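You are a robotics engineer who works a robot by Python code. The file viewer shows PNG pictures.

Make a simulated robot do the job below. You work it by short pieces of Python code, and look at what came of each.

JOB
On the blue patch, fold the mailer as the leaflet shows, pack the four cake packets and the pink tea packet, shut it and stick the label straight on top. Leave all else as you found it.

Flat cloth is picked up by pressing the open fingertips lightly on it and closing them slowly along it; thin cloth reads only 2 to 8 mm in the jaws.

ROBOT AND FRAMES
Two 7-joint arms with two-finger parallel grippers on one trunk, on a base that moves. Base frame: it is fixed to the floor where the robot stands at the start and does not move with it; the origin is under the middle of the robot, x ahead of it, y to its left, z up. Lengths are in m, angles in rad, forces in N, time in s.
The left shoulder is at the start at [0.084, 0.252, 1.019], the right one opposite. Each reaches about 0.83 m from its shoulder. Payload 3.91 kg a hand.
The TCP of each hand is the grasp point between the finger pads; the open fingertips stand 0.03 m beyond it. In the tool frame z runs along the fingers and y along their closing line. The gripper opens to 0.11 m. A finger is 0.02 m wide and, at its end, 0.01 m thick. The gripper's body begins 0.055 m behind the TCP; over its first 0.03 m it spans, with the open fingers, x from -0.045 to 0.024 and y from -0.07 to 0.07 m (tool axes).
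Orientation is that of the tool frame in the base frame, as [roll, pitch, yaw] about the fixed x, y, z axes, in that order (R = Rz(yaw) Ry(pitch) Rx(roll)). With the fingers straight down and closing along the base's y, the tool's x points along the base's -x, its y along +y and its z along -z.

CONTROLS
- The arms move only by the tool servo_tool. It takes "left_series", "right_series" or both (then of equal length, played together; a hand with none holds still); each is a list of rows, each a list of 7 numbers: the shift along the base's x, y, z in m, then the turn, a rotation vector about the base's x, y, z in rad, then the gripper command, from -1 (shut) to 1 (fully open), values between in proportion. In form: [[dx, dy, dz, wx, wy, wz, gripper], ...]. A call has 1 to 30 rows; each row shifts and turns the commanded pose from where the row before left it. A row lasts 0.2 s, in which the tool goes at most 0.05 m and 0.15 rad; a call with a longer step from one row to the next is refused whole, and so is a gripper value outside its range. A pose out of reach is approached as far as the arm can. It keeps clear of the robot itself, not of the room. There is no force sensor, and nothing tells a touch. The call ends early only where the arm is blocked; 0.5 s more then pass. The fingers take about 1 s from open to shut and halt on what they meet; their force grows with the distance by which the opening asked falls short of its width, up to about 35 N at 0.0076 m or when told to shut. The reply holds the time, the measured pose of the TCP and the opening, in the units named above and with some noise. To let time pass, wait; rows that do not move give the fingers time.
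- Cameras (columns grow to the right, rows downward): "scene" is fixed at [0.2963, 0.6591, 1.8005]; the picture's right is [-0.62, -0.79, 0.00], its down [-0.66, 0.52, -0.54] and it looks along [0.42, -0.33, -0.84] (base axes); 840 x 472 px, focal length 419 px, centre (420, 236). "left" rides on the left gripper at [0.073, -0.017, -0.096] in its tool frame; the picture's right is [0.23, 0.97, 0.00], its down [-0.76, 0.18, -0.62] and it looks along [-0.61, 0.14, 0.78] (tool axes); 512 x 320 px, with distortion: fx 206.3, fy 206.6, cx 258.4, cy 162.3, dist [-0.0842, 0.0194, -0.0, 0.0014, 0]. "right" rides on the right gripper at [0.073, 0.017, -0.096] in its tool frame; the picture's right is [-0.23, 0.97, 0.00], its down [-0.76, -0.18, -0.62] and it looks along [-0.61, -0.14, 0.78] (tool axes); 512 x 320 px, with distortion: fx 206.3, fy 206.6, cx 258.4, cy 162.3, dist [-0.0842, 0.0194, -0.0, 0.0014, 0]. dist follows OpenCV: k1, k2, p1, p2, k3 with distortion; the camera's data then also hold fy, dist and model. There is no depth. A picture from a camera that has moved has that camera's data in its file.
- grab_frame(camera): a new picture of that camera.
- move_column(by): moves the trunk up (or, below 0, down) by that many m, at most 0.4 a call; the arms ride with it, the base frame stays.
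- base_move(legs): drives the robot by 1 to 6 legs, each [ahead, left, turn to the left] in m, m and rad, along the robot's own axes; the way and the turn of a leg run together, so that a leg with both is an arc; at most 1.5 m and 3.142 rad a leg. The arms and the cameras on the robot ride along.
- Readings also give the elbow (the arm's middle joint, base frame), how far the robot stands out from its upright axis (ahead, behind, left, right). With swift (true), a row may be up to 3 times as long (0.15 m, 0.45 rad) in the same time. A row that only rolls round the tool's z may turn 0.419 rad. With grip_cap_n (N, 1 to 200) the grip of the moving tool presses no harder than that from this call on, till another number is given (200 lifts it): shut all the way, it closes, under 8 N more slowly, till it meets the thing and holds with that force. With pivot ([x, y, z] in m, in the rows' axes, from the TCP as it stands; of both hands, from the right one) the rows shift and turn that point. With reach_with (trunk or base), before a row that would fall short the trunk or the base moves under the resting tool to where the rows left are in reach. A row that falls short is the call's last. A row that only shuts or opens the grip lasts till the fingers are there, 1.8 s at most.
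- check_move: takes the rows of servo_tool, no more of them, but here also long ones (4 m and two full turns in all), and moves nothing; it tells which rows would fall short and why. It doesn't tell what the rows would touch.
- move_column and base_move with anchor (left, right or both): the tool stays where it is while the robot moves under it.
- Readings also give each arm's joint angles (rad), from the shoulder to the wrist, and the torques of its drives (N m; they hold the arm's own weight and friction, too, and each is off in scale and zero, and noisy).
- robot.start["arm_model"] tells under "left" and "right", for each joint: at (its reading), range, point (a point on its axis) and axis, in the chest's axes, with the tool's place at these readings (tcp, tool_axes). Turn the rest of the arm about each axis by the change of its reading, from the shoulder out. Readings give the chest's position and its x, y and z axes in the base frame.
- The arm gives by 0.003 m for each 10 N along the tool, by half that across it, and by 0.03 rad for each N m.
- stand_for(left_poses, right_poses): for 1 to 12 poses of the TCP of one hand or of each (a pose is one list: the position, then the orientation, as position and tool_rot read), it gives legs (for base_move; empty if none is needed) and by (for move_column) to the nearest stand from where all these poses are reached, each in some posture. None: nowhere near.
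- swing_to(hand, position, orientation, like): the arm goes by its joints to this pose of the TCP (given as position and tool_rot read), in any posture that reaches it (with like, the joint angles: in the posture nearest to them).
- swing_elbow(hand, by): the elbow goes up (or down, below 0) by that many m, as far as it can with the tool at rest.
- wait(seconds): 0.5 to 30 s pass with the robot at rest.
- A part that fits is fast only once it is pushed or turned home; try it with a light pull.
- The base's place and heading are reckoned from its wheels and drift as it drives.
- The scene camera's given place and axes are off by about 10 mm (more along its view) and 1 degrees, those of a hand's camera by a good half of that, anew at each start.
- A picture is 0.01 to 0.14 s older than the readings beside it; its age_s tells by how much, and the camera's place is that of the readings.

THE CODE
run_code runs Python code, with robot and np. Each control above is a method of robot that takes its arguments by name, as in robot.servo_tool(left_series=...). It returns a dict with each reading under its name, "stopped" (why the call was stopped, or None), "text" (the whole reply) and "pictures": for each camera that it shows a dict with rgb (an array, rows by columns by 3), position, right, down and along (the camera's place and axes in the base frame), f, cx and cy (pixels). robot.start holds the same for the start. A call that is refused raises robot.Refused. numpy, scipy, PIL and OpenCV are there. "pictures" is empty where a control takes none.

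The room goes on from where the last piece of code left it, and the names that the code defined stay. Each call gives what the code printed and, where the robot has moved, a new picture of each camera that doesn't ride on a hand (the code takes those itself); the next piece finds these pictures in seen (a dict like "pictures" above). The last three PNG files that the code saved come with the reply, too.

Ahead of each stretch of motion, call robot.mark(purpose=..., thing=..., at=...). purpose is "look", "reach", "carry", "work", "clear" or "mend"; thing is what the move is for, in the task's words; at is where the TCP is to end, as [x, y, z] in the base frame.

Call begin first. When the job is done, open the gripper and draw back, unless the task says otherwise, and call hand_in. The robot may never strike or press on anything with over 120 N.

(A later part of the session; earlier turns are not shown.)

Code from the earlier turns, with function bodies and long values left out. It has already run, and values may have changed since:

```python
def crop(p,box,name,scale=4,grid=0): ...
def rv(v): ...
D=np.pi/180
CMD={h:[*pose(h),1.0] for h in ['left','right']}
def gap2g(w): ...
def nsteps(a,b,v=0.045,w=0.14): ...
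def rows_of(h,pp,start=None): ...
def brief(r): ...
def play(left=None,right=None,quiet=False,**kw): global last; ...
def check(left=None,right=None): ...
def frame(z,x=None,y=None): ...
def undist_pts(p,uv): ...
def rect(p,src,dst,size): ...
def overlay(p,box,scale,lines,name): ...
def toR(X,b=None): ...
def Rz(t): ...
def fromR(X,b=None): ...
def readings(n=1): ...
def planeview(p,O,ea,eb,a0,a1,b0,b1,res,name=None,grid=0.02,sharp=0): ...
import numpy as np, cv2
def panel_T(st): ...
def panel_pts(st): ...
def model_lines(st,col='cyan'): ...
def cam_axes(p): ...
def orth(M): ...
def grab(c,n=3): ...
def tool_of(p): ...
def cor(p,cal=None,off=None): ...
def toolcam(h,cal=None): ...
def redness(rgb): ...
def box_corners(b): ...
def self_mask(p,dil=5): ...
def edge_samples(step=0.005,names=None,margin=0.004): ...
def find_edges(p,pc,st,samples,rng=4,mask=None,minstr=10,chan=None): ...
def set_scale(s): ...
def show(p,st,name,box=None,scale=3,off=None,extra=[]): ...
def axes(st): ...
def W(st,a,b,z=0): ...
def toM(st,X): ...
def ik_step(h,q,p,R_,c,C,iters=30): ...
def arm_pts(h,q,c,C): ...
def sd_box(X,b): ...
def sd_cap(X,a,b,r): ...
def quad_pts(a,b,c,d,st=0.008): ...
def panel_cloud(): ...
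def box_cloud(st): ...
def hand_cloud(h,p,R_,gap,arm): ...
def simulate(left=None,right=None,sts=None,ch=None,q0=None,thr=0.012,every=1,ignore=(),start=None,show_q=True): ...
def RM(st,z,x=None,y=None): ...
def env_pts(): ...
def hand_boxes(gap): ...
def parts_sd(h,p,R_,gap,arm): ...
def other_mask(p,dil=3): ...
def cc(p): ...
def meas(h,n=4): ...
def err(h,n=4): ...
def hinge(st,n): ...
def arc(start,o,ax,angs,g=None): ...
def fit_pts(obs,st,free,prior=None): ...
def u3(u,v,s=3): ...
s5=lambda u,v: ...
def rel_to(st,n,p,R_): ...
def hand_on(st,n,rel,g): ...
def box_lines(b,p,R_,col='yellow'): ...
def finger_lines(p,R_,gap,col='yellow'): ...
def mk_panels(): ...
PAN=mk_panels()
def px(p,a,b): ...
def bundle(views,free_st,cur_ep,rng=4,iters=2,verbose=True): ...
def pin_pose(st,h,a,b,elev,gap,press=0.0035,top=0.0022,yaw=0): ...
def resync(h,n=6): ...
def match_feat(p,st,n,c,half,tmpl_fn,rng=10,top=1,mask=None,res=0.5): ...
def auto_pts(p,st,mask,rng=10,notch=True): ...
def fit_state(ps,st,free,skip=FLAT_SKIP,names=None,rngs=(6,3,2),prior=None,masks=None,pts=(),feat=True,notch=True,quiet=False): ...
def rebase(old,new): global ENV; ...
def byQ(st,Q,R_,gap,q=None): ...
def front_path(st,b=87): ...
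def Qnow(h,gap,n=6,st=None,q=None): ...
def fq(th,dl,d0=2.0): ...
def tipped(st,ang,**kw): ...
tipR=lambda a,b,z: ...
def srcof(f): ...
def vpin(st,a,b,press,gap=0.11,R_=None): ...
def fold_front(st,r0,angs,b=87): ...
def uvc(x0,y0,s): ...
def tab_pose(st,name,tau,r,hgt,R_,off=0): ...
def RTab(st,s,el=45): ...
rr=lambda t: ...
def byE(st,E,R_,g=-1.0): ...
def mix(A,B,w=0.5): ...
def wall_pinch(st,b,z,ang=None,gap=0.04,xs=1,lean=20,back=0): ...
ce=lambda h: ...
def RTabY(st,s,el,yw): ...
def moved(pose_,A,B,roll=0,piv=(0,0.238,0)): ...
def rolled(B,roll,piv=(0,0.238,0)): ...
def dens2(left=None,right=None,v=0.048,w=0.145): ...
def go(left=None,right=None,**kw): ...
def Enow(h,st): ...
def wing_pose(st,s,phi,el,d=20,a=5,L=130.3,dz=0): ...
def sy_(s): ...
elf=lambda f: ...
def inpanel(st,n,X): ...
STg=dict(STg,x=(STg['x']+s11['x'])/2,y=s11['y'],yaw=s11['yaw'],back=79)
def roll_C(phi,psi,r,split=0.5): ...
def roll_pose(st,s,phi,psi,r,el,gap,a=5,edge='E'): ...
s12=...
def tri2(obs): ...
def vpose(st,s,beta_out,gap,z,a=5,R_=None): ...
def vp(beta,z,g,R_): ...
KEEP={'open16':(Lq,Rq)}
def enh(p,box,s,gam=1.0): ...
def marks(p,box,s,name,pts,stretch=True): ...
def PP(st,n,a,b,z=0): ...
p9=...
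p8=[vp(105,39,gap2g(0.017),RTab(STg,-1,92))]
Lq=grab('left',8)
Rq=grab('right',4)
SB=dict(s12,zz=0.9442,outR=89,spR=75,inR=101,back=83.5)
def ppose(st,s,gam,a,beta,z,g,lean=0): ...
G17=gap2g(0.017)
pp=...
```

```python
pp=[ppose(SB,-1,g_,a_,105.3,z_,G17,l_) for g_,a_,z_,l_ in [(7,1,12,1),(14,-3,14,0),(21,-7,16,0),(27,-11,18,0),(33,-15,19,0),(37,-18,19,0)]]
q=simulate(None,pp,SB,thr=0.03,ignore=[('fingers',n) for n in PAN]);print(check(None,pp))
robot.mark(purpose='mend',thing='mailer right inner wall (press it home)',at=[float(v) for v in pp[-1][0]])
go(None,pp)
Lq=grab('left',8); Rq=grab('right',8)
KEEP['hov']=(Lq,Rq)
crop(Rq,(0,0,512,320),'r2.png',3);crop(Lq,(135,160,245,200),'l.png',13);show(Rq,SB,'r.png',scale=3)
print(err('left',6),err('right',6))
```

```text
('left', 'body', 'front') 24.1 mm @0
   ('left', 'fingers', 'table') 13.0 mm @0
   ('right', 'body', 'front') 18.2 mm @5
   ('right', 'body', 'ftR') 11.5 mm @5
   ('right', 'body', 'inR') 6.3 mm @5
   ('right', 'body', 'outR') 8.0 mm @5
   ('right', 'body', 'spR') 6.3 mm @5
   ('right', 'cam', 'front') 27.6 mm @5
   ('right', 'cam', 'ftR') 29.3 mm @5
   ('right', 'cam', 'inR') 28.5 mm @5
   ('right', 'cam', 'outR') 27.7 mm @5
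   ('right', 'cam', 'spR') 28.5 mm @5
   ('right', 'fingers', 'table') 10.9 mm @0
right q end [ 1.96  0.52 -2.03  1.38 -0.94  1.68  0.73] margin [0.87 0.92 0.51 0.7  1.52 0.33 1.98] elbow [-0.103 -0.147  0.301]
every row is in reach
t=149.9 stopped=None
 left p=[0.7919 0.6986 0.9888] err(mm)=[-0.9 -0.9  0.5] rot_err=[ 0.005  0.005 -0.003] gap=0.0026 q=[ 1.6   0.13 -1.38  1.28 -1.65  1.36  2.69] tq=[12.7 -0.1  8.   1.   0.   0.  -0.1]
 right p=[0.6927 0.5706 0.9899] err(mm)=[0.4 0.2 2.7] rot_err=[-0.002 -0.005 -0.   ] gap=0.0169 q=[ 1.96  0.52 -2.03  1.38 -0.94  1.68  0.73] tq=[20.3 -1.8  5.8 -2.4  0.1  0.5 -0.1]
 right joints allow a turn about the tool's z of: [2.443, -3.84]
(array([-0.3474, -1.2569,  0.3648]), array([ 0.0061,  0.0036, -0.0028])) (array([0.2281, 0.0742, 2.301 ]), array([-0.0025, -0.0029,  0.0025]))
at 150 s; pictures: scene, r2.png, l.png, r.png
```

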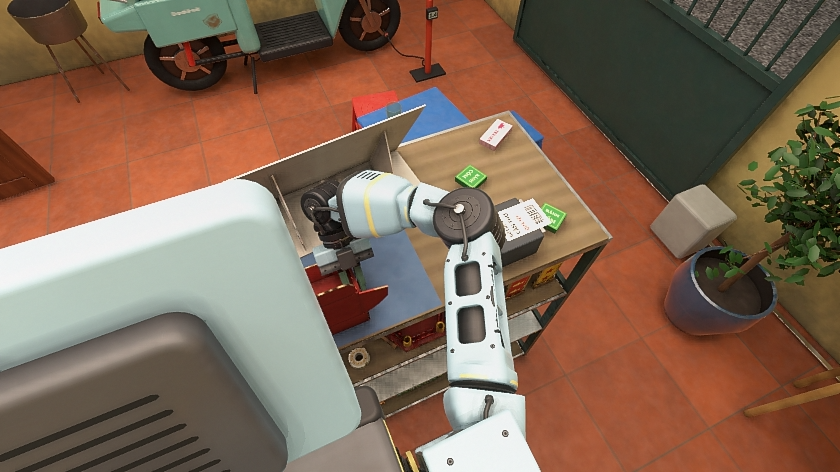

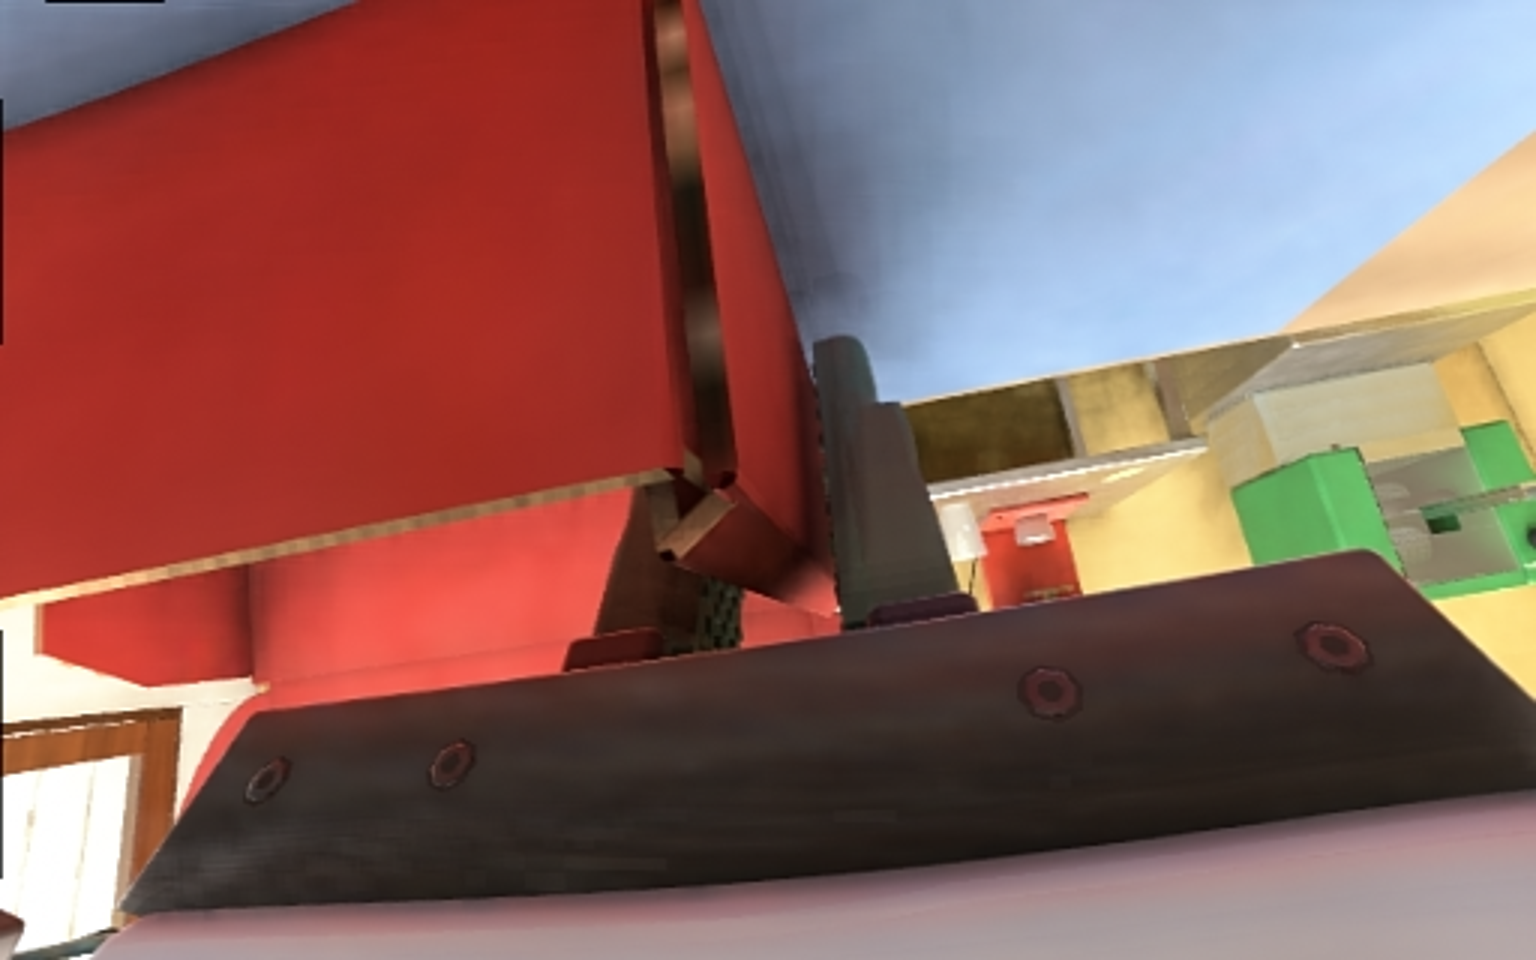

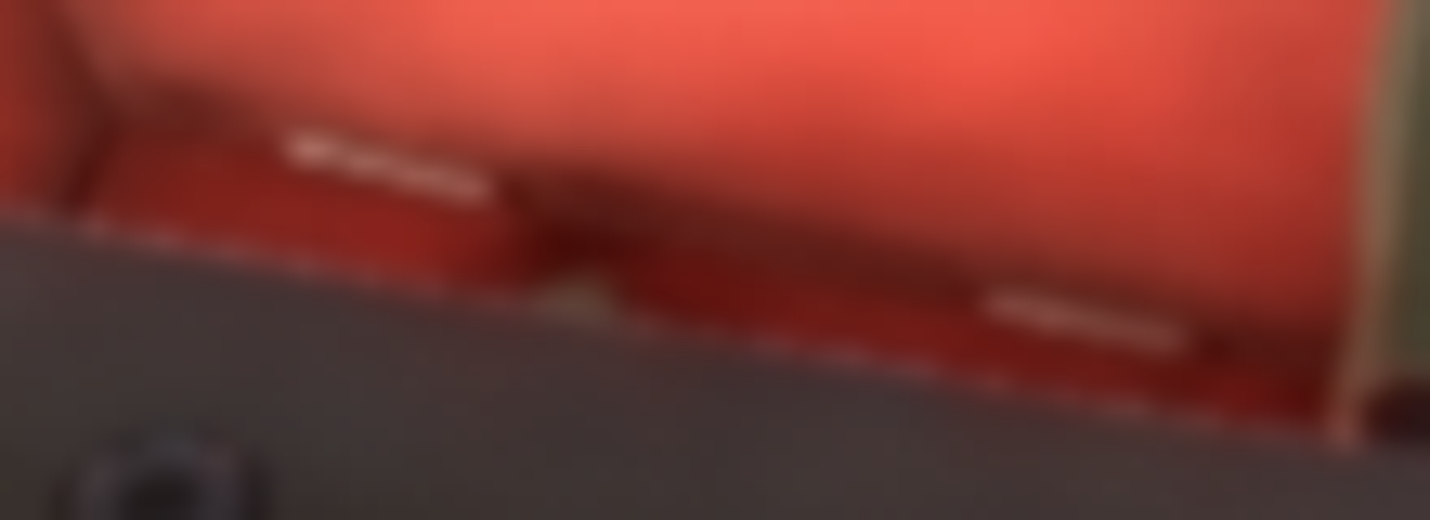

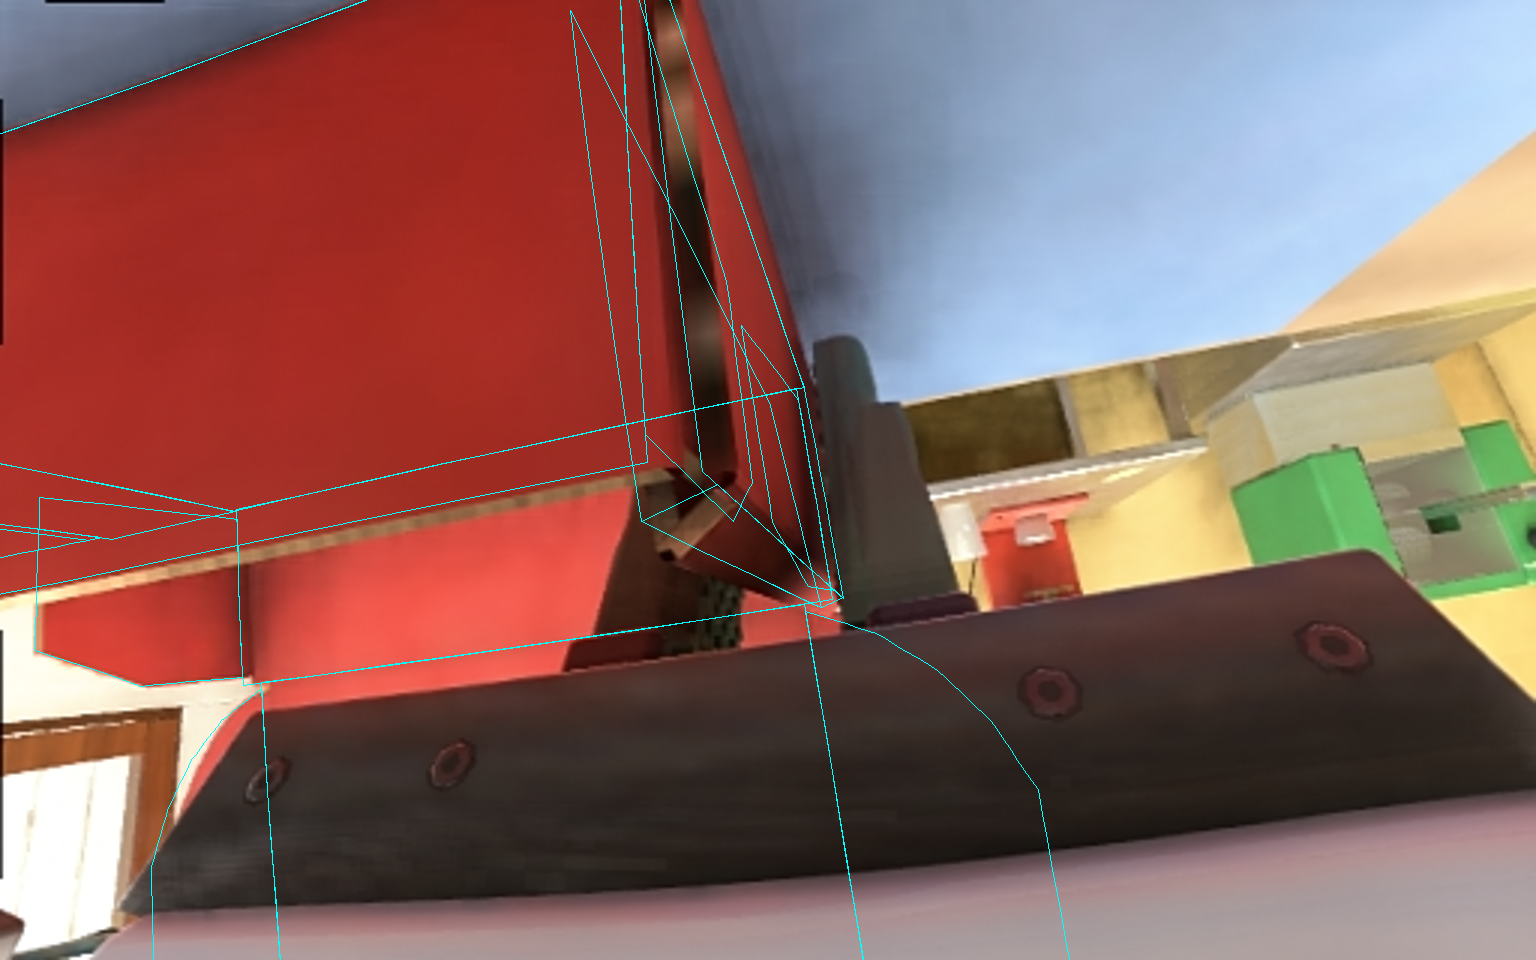

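```python
pq_=[ppose(SB,-1,39.5,-19,105.6,z_,gap2g(g_)) for z_,g_ in [(19,0.0115),(14,0.0115),(9,0.0115),(4,0.0115)]]
robot.mark(purpose='mend',thing='mailer right inner wall (press it home)',at=[float(v) for v in pq_[-1][0]])
go(None,pq_)
Lq=grab('left',8); Rq=grab('right',8)
KEEP['press1']=(Lq,Rq)
crop(Rq,(150,80,350,240),'r2.png',6);crop(Lq,(135,160,245,200),'l.png',13)
print(err('left',6),err('right',6))
p_,R__=meas('right',8)
print(np.round(toM(SB,p_+R__@np.array([0.024,0,-0.055]))*1000,1),np.round(toM(SB,p_+R__@np.array([0.01,0,0.03]))*1000,1))
```

```text
t=151.1 stopped=None
 left p=[0.7921 0.6986 0.9889] err(mm)=[-0.7 -0.9  0.6] rot_err=[ 0.005  0.001 -0.003] gap=0.0026 q=[ 1.6   0.13 -1.38  1.28 -1.65  1.36  2.68] tq=[11.8 -0.7  7.5  2.3  0.7  0.3  0.1]
 right p=[0.6918 0.5691 0.9797] err(mm)=[-0.4 -1.   8.4] rot_err=[-0.01  -0.035 -0.001] gap=0.0121 q=[ 1.93  0.51 -2.03  1.35 -0.95  1.68  0.72] tq=[11.4 -2.9  1.7 -2.7 -0.8 -1.4 -0.1]
 right joints allow a turn about the tool's z of: [2.443, -3.84]
(array([-0.8428, -1.4758,  0.6566]), array([ 0.0029,  0.0002, -0.002 ])) (array([0.2906, 1.2579, 8.0746]), array([-0.0112, -0.037 ,  0.0003]))
[  52.5 -104.2   64.4] [ -10.1 -104.4    5.3]
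at 152 s; pictures: scene, r2.png, l.png
```

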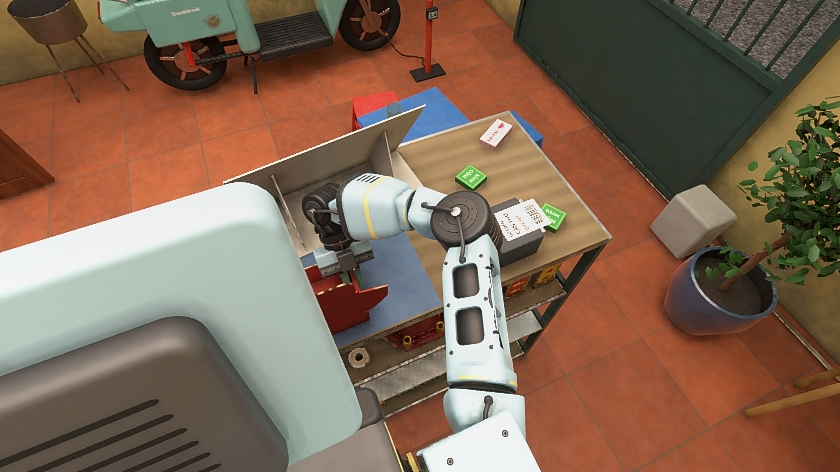

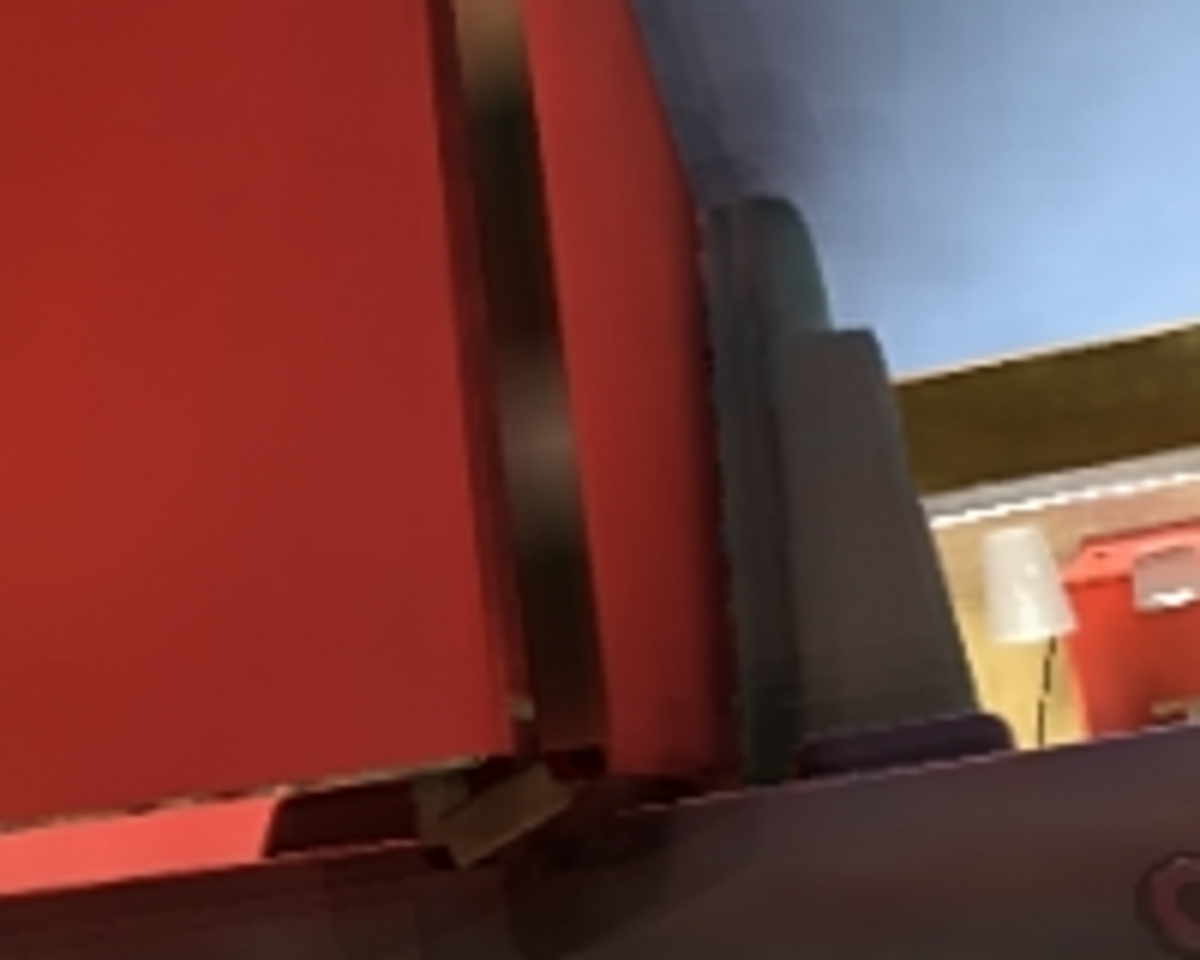

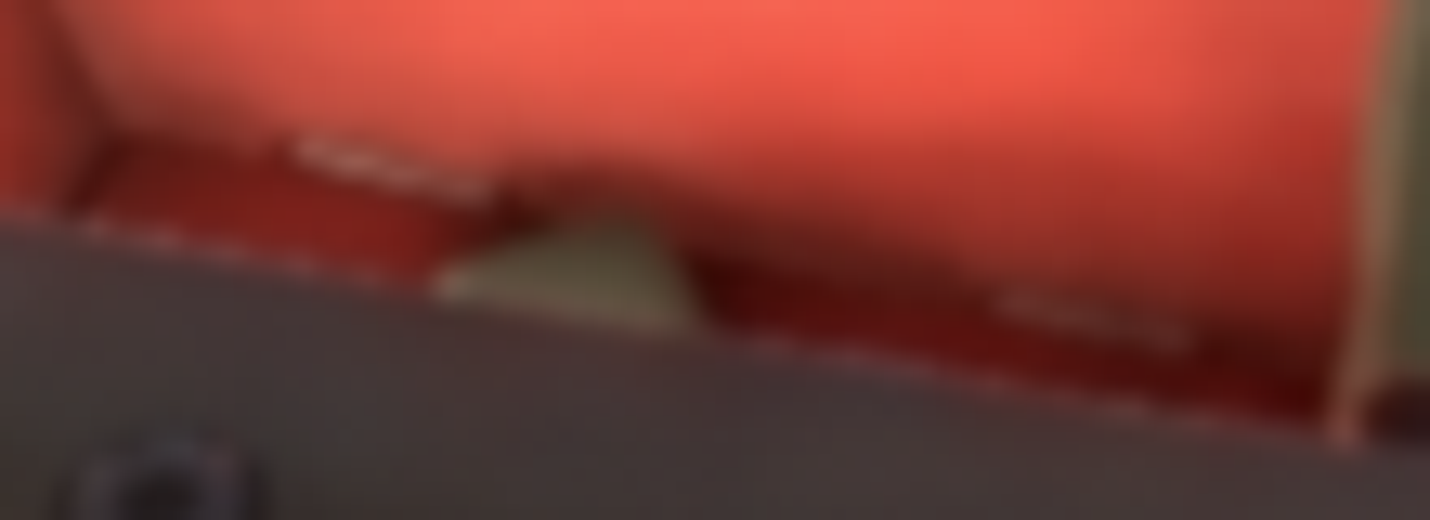

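```python
pq2=[ppose(SB,-1,39.5,-19,105.6,z_,gap2g(g_)) for z_,g_ in [(3,0.008),(2,0.004),(1,0.004),(1,0.004)]]
go(None,pq2)
Lq=grab('left',8); Rq=grab('right',8)
KEEP['press2']=(Lq,Rq)
crop(Rq,(150,80,350,240),'r2.png',6);crop(Lq,(135,160,245,200),'l.png',13)
print(err('left',6),err('right',6))
p_,R__=meas('right',8)
print(np.round(toM(SB,p_+R__@np.array([0.024,0,-0.055]))*1000,1),np.round(toM(SB,p_+R__@np.array([0.01,0,0.03]))*1000,1))
```

```text
t=152.4 stopped=None
 left p=[0.7921 0.6989 0.9889] err(mm)=[-0.7 -0.6  0.6] rot_err=[ 0.005 -0.001 -0.002] gap=0.0026 q=[ 1.6   0.13 -1.38  1.28 -1.65  1.36  2.69] tq=[11.9 -0.9  7.3  1.9  0.6  0.2  0. ]
 right p=[0.6936 0.5676 0.9797] err(mm)=[ 1.4 -2.5 11.4] rot_err=[-0.011 -0.038  0.003] gap=0.0088 q=[ 1.94  0.51 -2.03  1.35 -0.95  1.68  0.71] tq=[ 9.5 -2.8  0.5 -2.5 -1.1 -2.  -0.3]
 right joints allow a turn about the tool's z of: [2.443, -3.84]
(array([-0.8498, -1.2327,  0.6177]), array([ 0.0023, -0.0007, -0.0007])) (array([-0.2931, -0.5635, 10.7755]), array([-0.0107, -0.039 ,  0.0061]))
[  52.3 -105.9   64.2] [ -10.2 -106.3    5. ]
at 152 s; pictures: scene, r2.png, l.png
```

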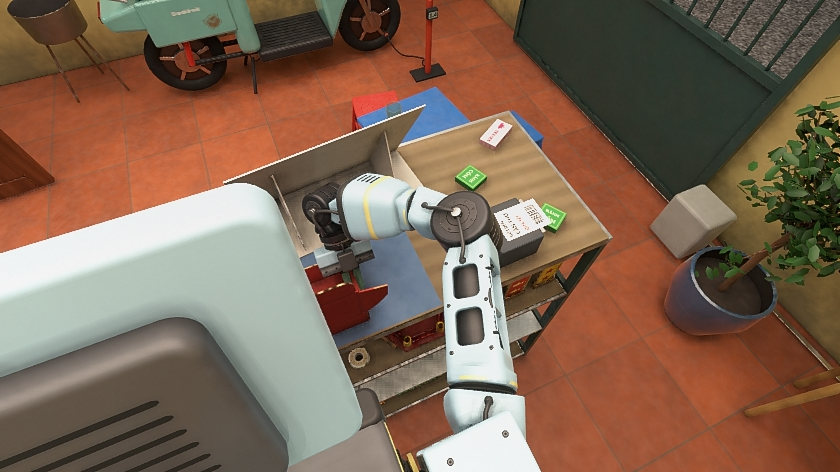

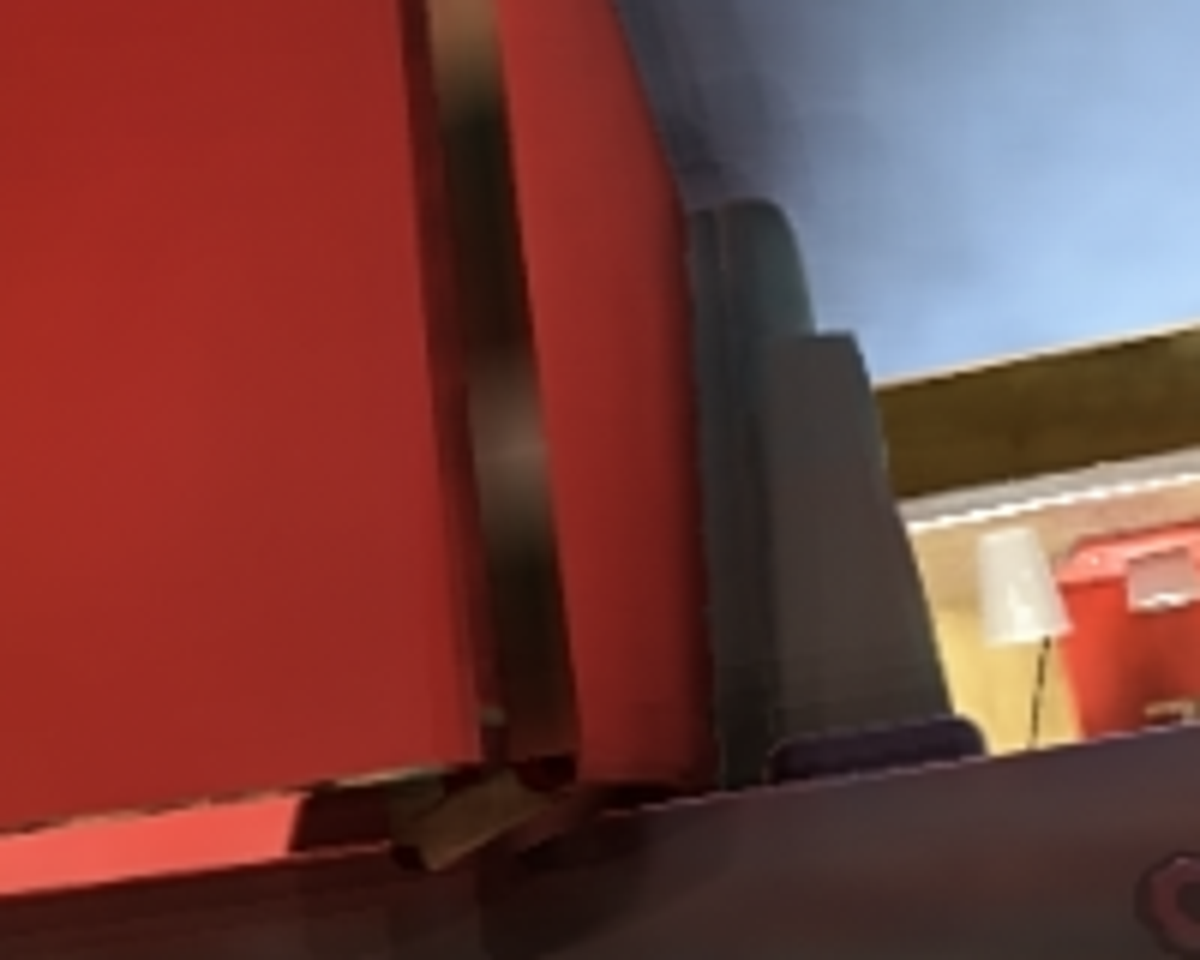

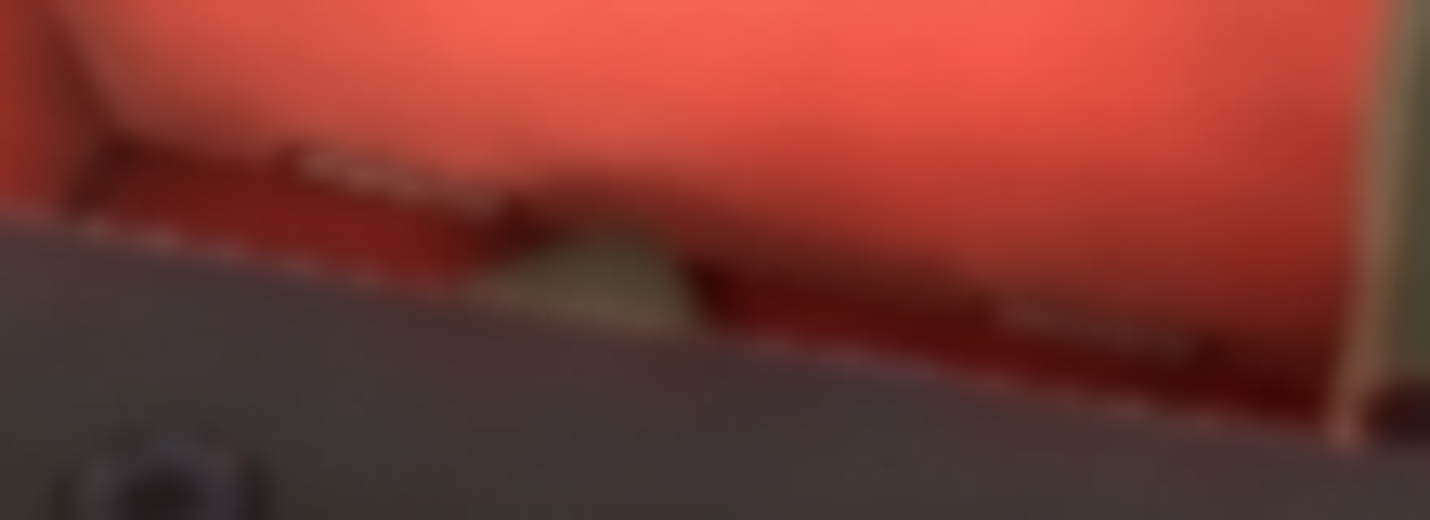

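```python
pq3=[ppose(SB,-1,gm,-19,105.6,z_,gap2g(0.007)) for gm,z_ in [(41,0),(42.5,-0.5),(44,-1),(44,-1)]]
for w in pq3: print(np.round(toM(SB,w[0]+w[1]@np.array([0.024,0,-0.055]))*1000,1),np.round(toM(SB,w[0])*1000,1))
print(np.round(toM(SB,CMD['right'][0]+CMD['right'][1]@np.array([0.024,0,-0.055]))*1000,1),np.round(toM(SB,CMD['right'][0])*1000,1))
def palm_pose(st,s,gam,a,beta,z,g):
    ax=Rz(st['yaw'])@np.array([0,1.,0]);R_=rv(ax*gam*D)@RTab(st,s,90)
    return [W(st,a/1000,s*beta/1000,z/1000)-R_@np.array([0.024,0,-0.055]),R_,g]
pq3=[palm_pose(SB,-1,gm,53.6,105.6,z_,gap2g(0.007)) for gm,z_ in [(40.7,48.5),(42,45.5),(43.2,42.5),(43.2,42.5)]]
for w in pq3: print(np.round(toM(SB,w[0])*1000,1))
go(None,pq3)
Lq=grab('left',8); Rq=grab('right',8)
KEEP['press3']=(Lq,Rq)
crop(Rq,(150,80,350,240),'r2.png',6);crop(Lq,(135,160,245,200),'l.png',13)
print(err('left',6),err('right',6))
p_,R__=meas('right',8)
print(np.round(toM(SB,p_+R__@np.array([0.024,0,-0.055]))*1000,1),np.round(toM(SB,p_+R__@np.array([0.01,0,0.03]))*1000,1))
```

```text
[  54.9 -105.6   48.4] [   0.7 -105.6   22.6]
[  56.1 -105.6   46. ] [   1.3 -105.6   21.6]
[  57.3 -105.6   43.5] [   1.8 -105.6   20.6]
[  57.3 -105.6   43.5] [   1.8 -105.6   20.6]
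[  53.6 -105.6   51.3] [   0.1 -105.6   24.1]
[  -0.5 -105.6   22.5]
[  -1.  -105.6   20.7]
[  -1.5 -105.6   18.8]
[  -1.5 -105.6   18.8]
t=153.6 stopped=None
 left p=[0.7918 0.6991 0.9889] err(mm)=[-1.  -0.4  0.6] rot_err=[ 0.004 -0.004  0.001] gap=0.0026 q=[ 1.6   0.13 -1.38  1.28 -1.66  1.36  2.69] tq=[12.6 -0.7  7.6  2.4  1.1  0.3  0. ]
 right p=[0.6936 0.5678 0.9793] err(mm)=[ 2.9 -2.7 16.3] rot_err=[-0.021 -0.076  0.01 ] gap=0.0095 q=[ 1.92  0.5  -2.03  1.32 -0.94  1.7   0.7 ] tq=[ 3.1 -4.  -1.8 -2.  -1.  -2.7 -0.2]
 right joints allow a turn about the tool's z of: [2.443, -3.84]
(array([ 0.1263, -0.5472,  0.738 ]), array([ 0.0038, -0.0037,  0.001 ])) (array([ 0.5934, -1.3721, 15.2095]), array([-0.022 , -0.0748,  0.0075]))
[  52.5 -106.3   61.9] [ -11.6 -107.     4.4]
at 154 s; pictures: scene, r2.png, l.png
```

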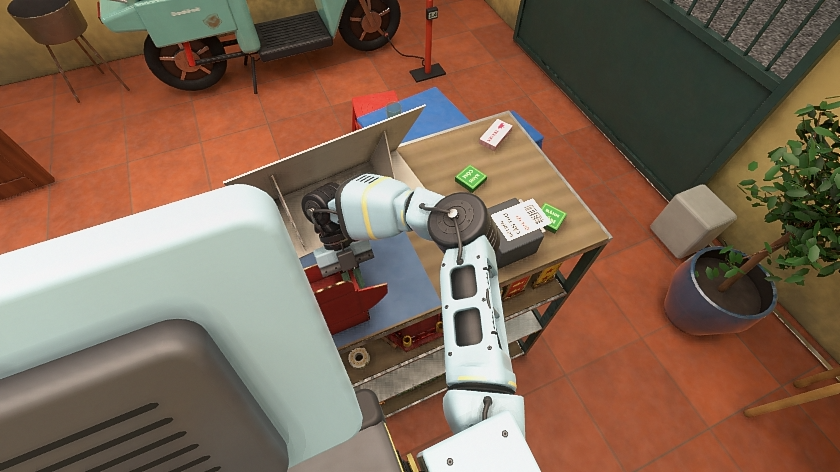

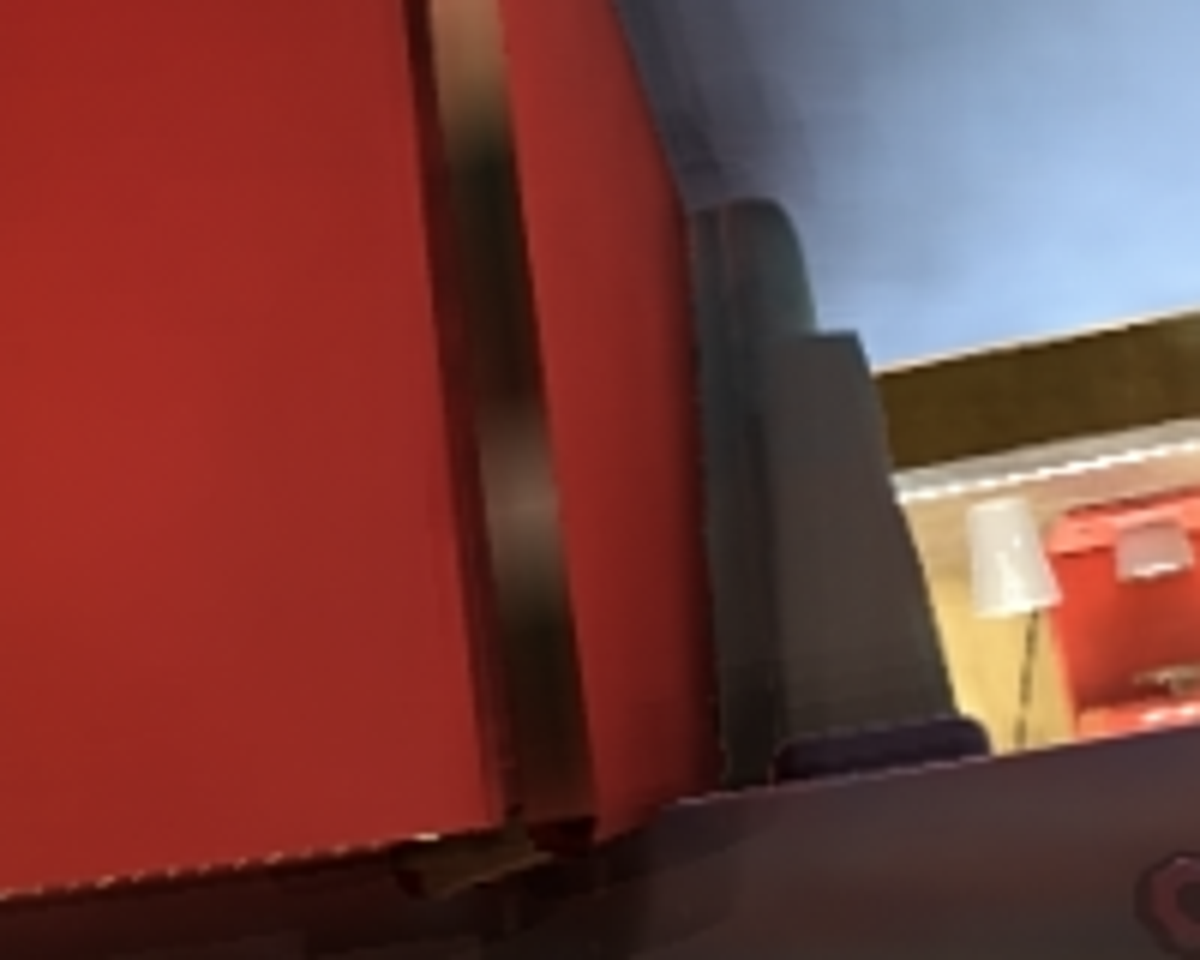

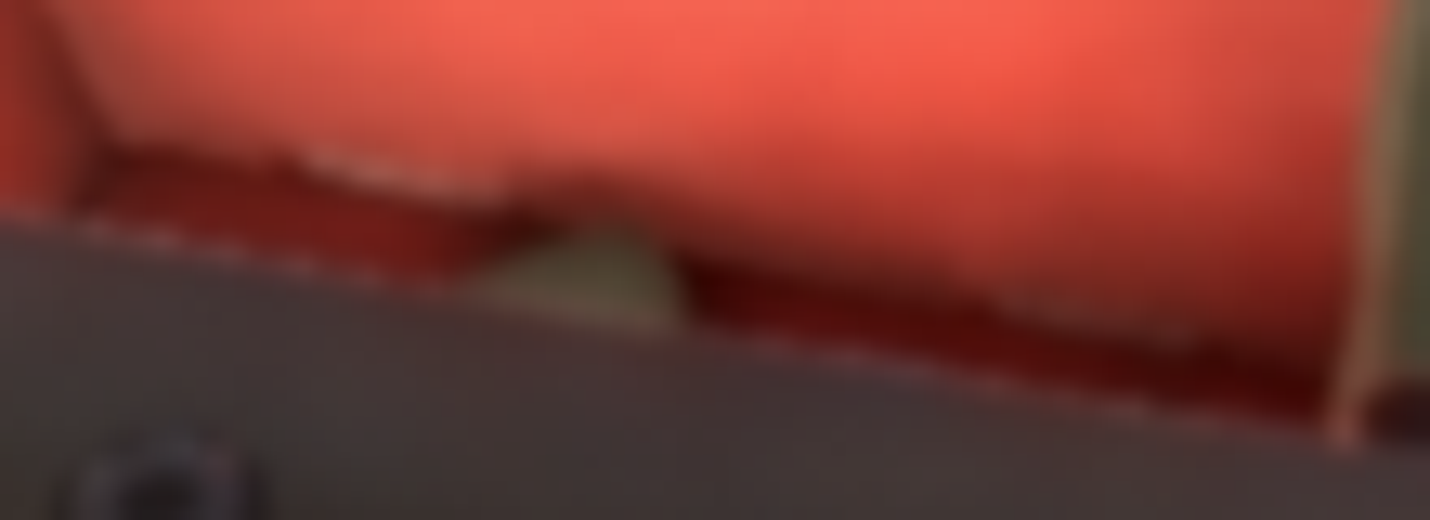

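```python
pq4=[palm_pose(SB,-1,gm,53.6,105.6,z_,gap2g(0.007)) for gm,z_ in [(44.5,40),(45.7,37.5),(45.7,37.5)]]
go(None,pq4)
Lq=grab('left',8); Rq=grab('right',8)
KEEP['press4']=(Lq,Rq)
crop(Rq,(150,100,350,260),'r2.png',6);crop(Lq,(135,160,245,200),'l.png',13)
print(err('right',6))
p_,R__=meas('right',8)
print(np.round(toM(SB,p_+R__@np.array([0.024,0,-0.055]))*1000,1),np.round(toM(SB,p_+R__@np.array([0.01,0,0.03]))*1000,1))
```

```text
t=154.5 stopped=None
 left p=[0.7918 0.7008 0.9884] err(mm)=[-1.   1.3  0.1] rot_err=[ 0.004 -0.004  0.001] gap=0.0026 q=[ 1.6   0.13 -1.38  1.28 -1.66  1.36  2.69] tq=[12.4 -1.4  8.1  2.9  1.2  0.2 -0. ]
 right p=[0.6938 0.5679 0.9799] err(mm)=[ 4.1 -2.8 19.4] rot_err=[-0.027 -0.098  0.006] gap=0.0096 q=[ 1.92  0.48 -2.03  1.29 -0.93  1.73  0.69] tq=[-1.6 -5.1 -3.  -1.5 -0.5 -3.6 -0.2]
 right joints allow a turn about the tool's z of: [2.443, -3.665]
(array([ 3.5025,  0.1484, 16.7354]), array([-0.026 , -0.0955,  0.006 ]))
[  54.6 -104.2   59.7] [ -10.8 -104.8    3.6]
at 155 s; pictures: scene, r2.png, l.png
```

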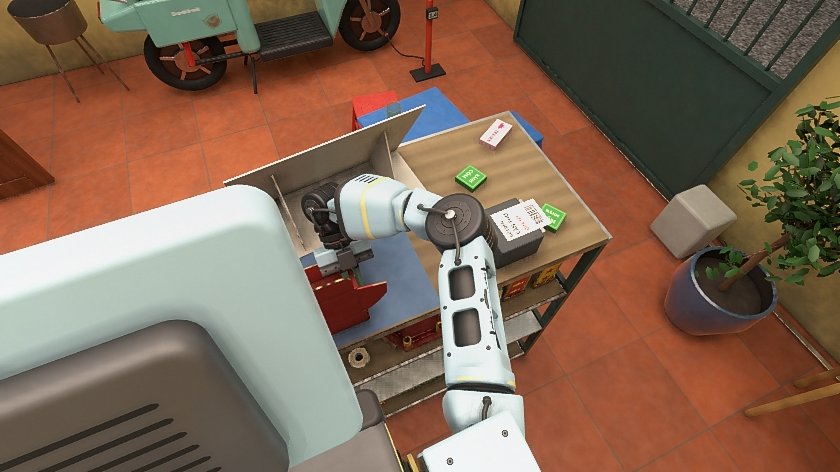

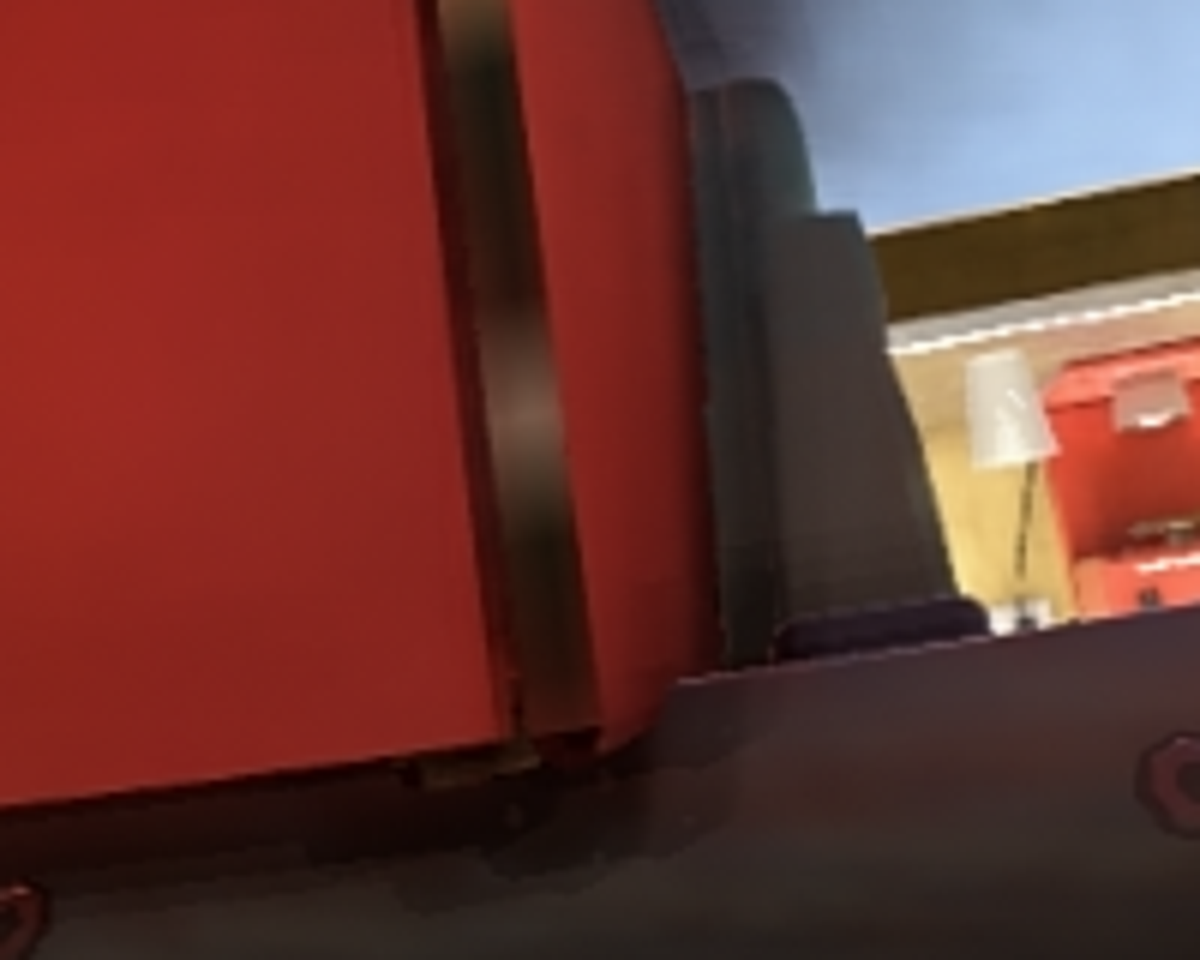

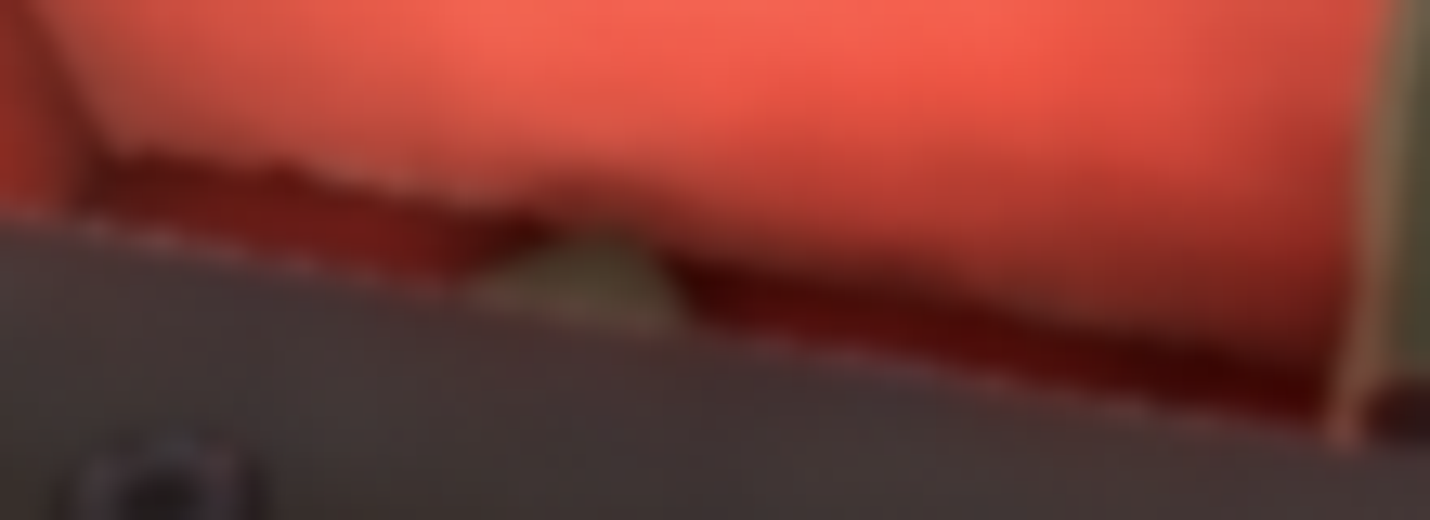

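```python
G16=gap2g(0.018)
pq5=[palm_pose(SB,-1,gm,53.6,105.6,z_,G16) for gm,z_ in [(45.7,37.5),(43.5,46),(41,55),(39,63),(37,70)]]
robot.mark(purpose='work',thing='mailer right inner wall (try the lock)',at=[float(v) for v in pq5[-1][0]])
go(None,pq5)
Lq=grab('left',8); Rq=grab('right',8)
KEEP['rel']=(Lq,Rq)
crop(Rq,(150,100,350,260),'r2.png',6);crop(Lq,(135,160,245,200),'l.png',13)
print(err('right',6))
```

```text
t=157.1 stopped=None
 left p=[0.7929 0.6989 0.9872] err(mm)=[ 0.1 -0.6 -1.1] rot_err=[ 0.006  0.003 -0.002] gap=0.0026 q=[ 1.6   0.13 -1.38  1.28 -1.65  1.36  2.69] tq=[13.8 -1.6  9.4  2.2  0.4 -0.2 -0.1]
 right p=[0.6921 0.5689 0.9833] err(mm)=[-1.4 -0.9 -1.4] rot_err=[-0.002 -0.002 -0.003] gap=0.0186 q=[ 1.95  0.52 -2.02  1.37 -0.95  1.68  0.73] tq=[20.  -3.1  6.5 -2.6  0.4  0.2 -0.2]
 right joints allow a turn about the tool's z of: [2.443, -3.84]
(array([-2.4987,  0.4271, -1.0442]), array([-0.0009, -0.0006, -0.0004]))
at 157 s; pictures: scene, r2.png, l.png
```

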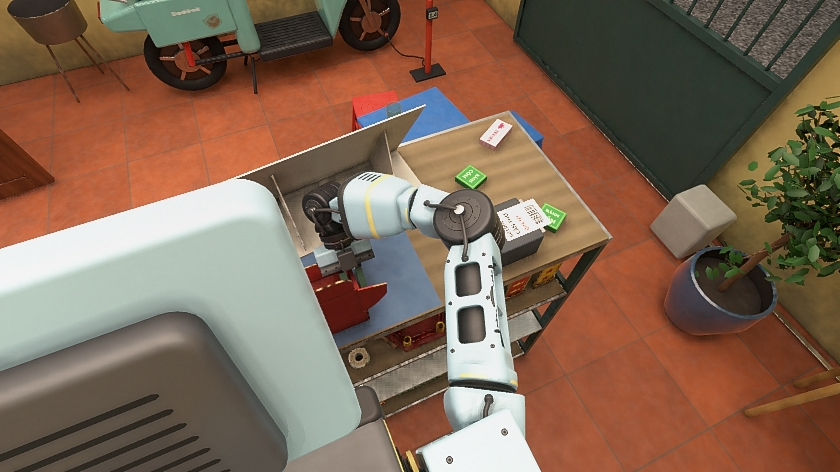

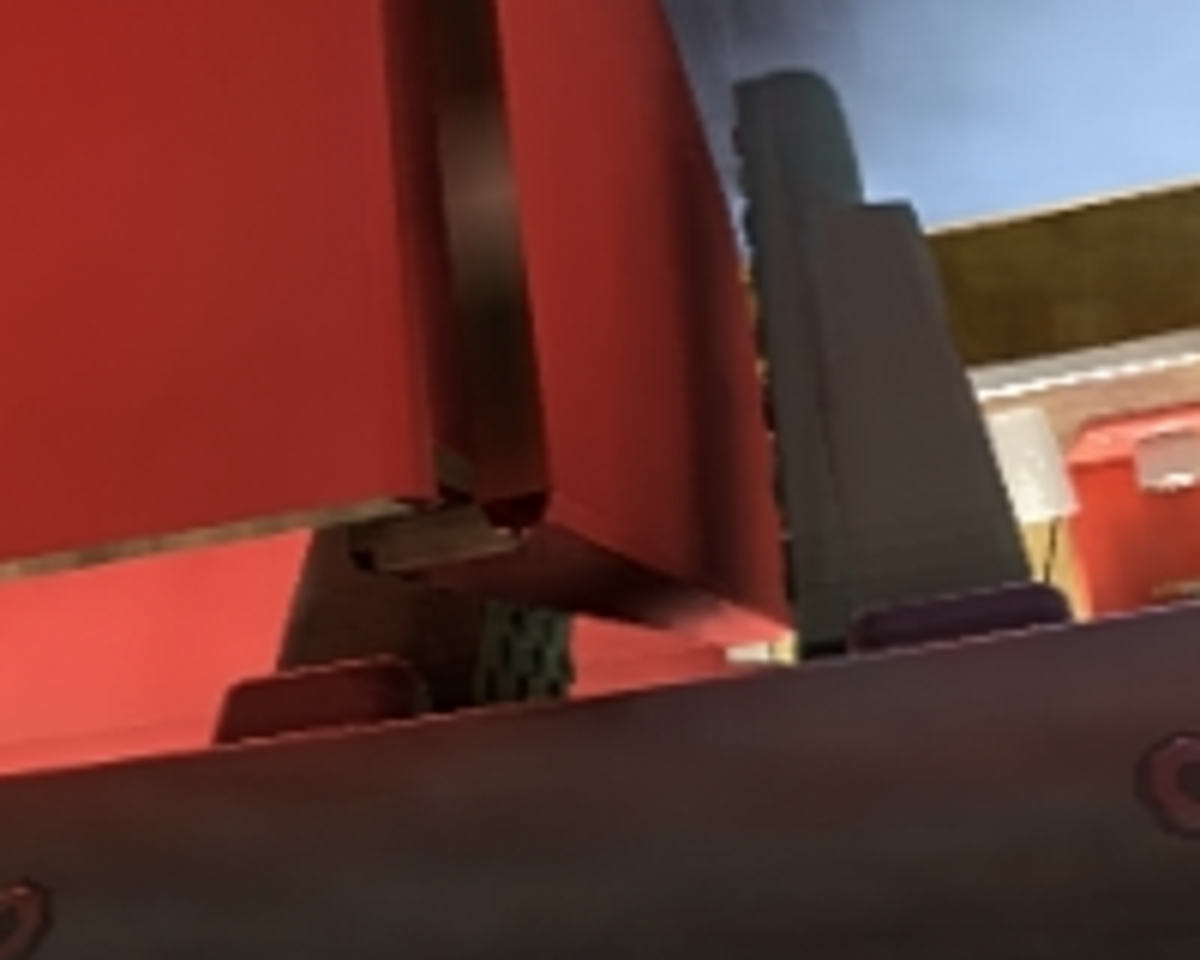

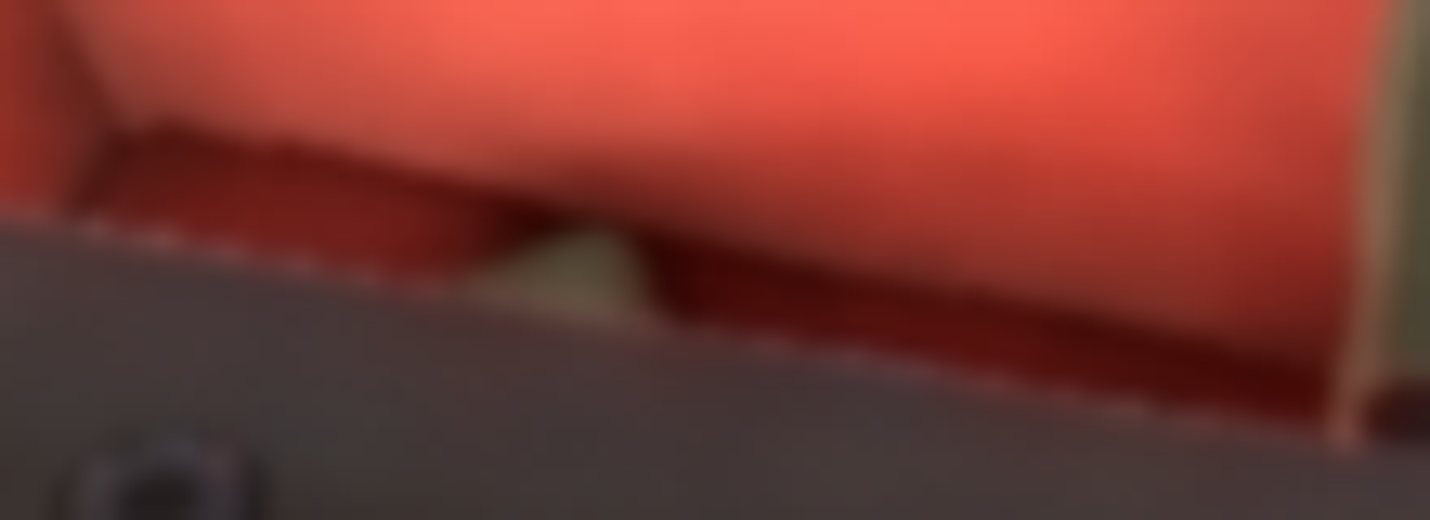

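```python
w=list(CMD['right']);w[2]=gap2g(0.032)
go(None,[w])
Lq=grab('left',8); Rq=grab('right',8)
KEEP['rel2']=(Lq,Rq)
crop(Rq,(150,100,350,260),'r2.png',6);crop(Lq,(135,160,245,200),'l.png',13)
show(Rq,dict(SB,outR=89,spR=90,inR=88,back=86),'r.png',scale=3)
print(err('right',6))
```

```text
t=158.3 stopped=None
 left p=[0.7928 0.6988 0.9872] err(mm)=[ 0.  -0.7 -1.1] rot_err=[ 0.006  0.003 -0.002] gap=0.0026 q=[ 1.6   0.13 -1.38  1.28 -1.65  1.36  2.69] tq=[12.2 -0.   8.4  2.2  0.2 -0.2 -0.1]
 right p=[0.6918 0.5685 0.9835] err(mm)=[-1.7 -1.3 -1.2] rot_err=[-0.002 -0.005 -0.001] gap=0.0325 q=[ 1.95  0.52 -2.02  1.38 -0.95  1.68  0.73] tq=[20.3 -2.3  6.4 -2.3  0.4  0.4 -0.2]
 right joints allow a turn about the tool's z of: [2.443, -3.84]
(array([-2.8757,  0.1056, -0.848 ]), array([-0.0011, -0.0015, -0.0003]))
at 158 s; pictures: scene, r2.png, l.png, r.png
```

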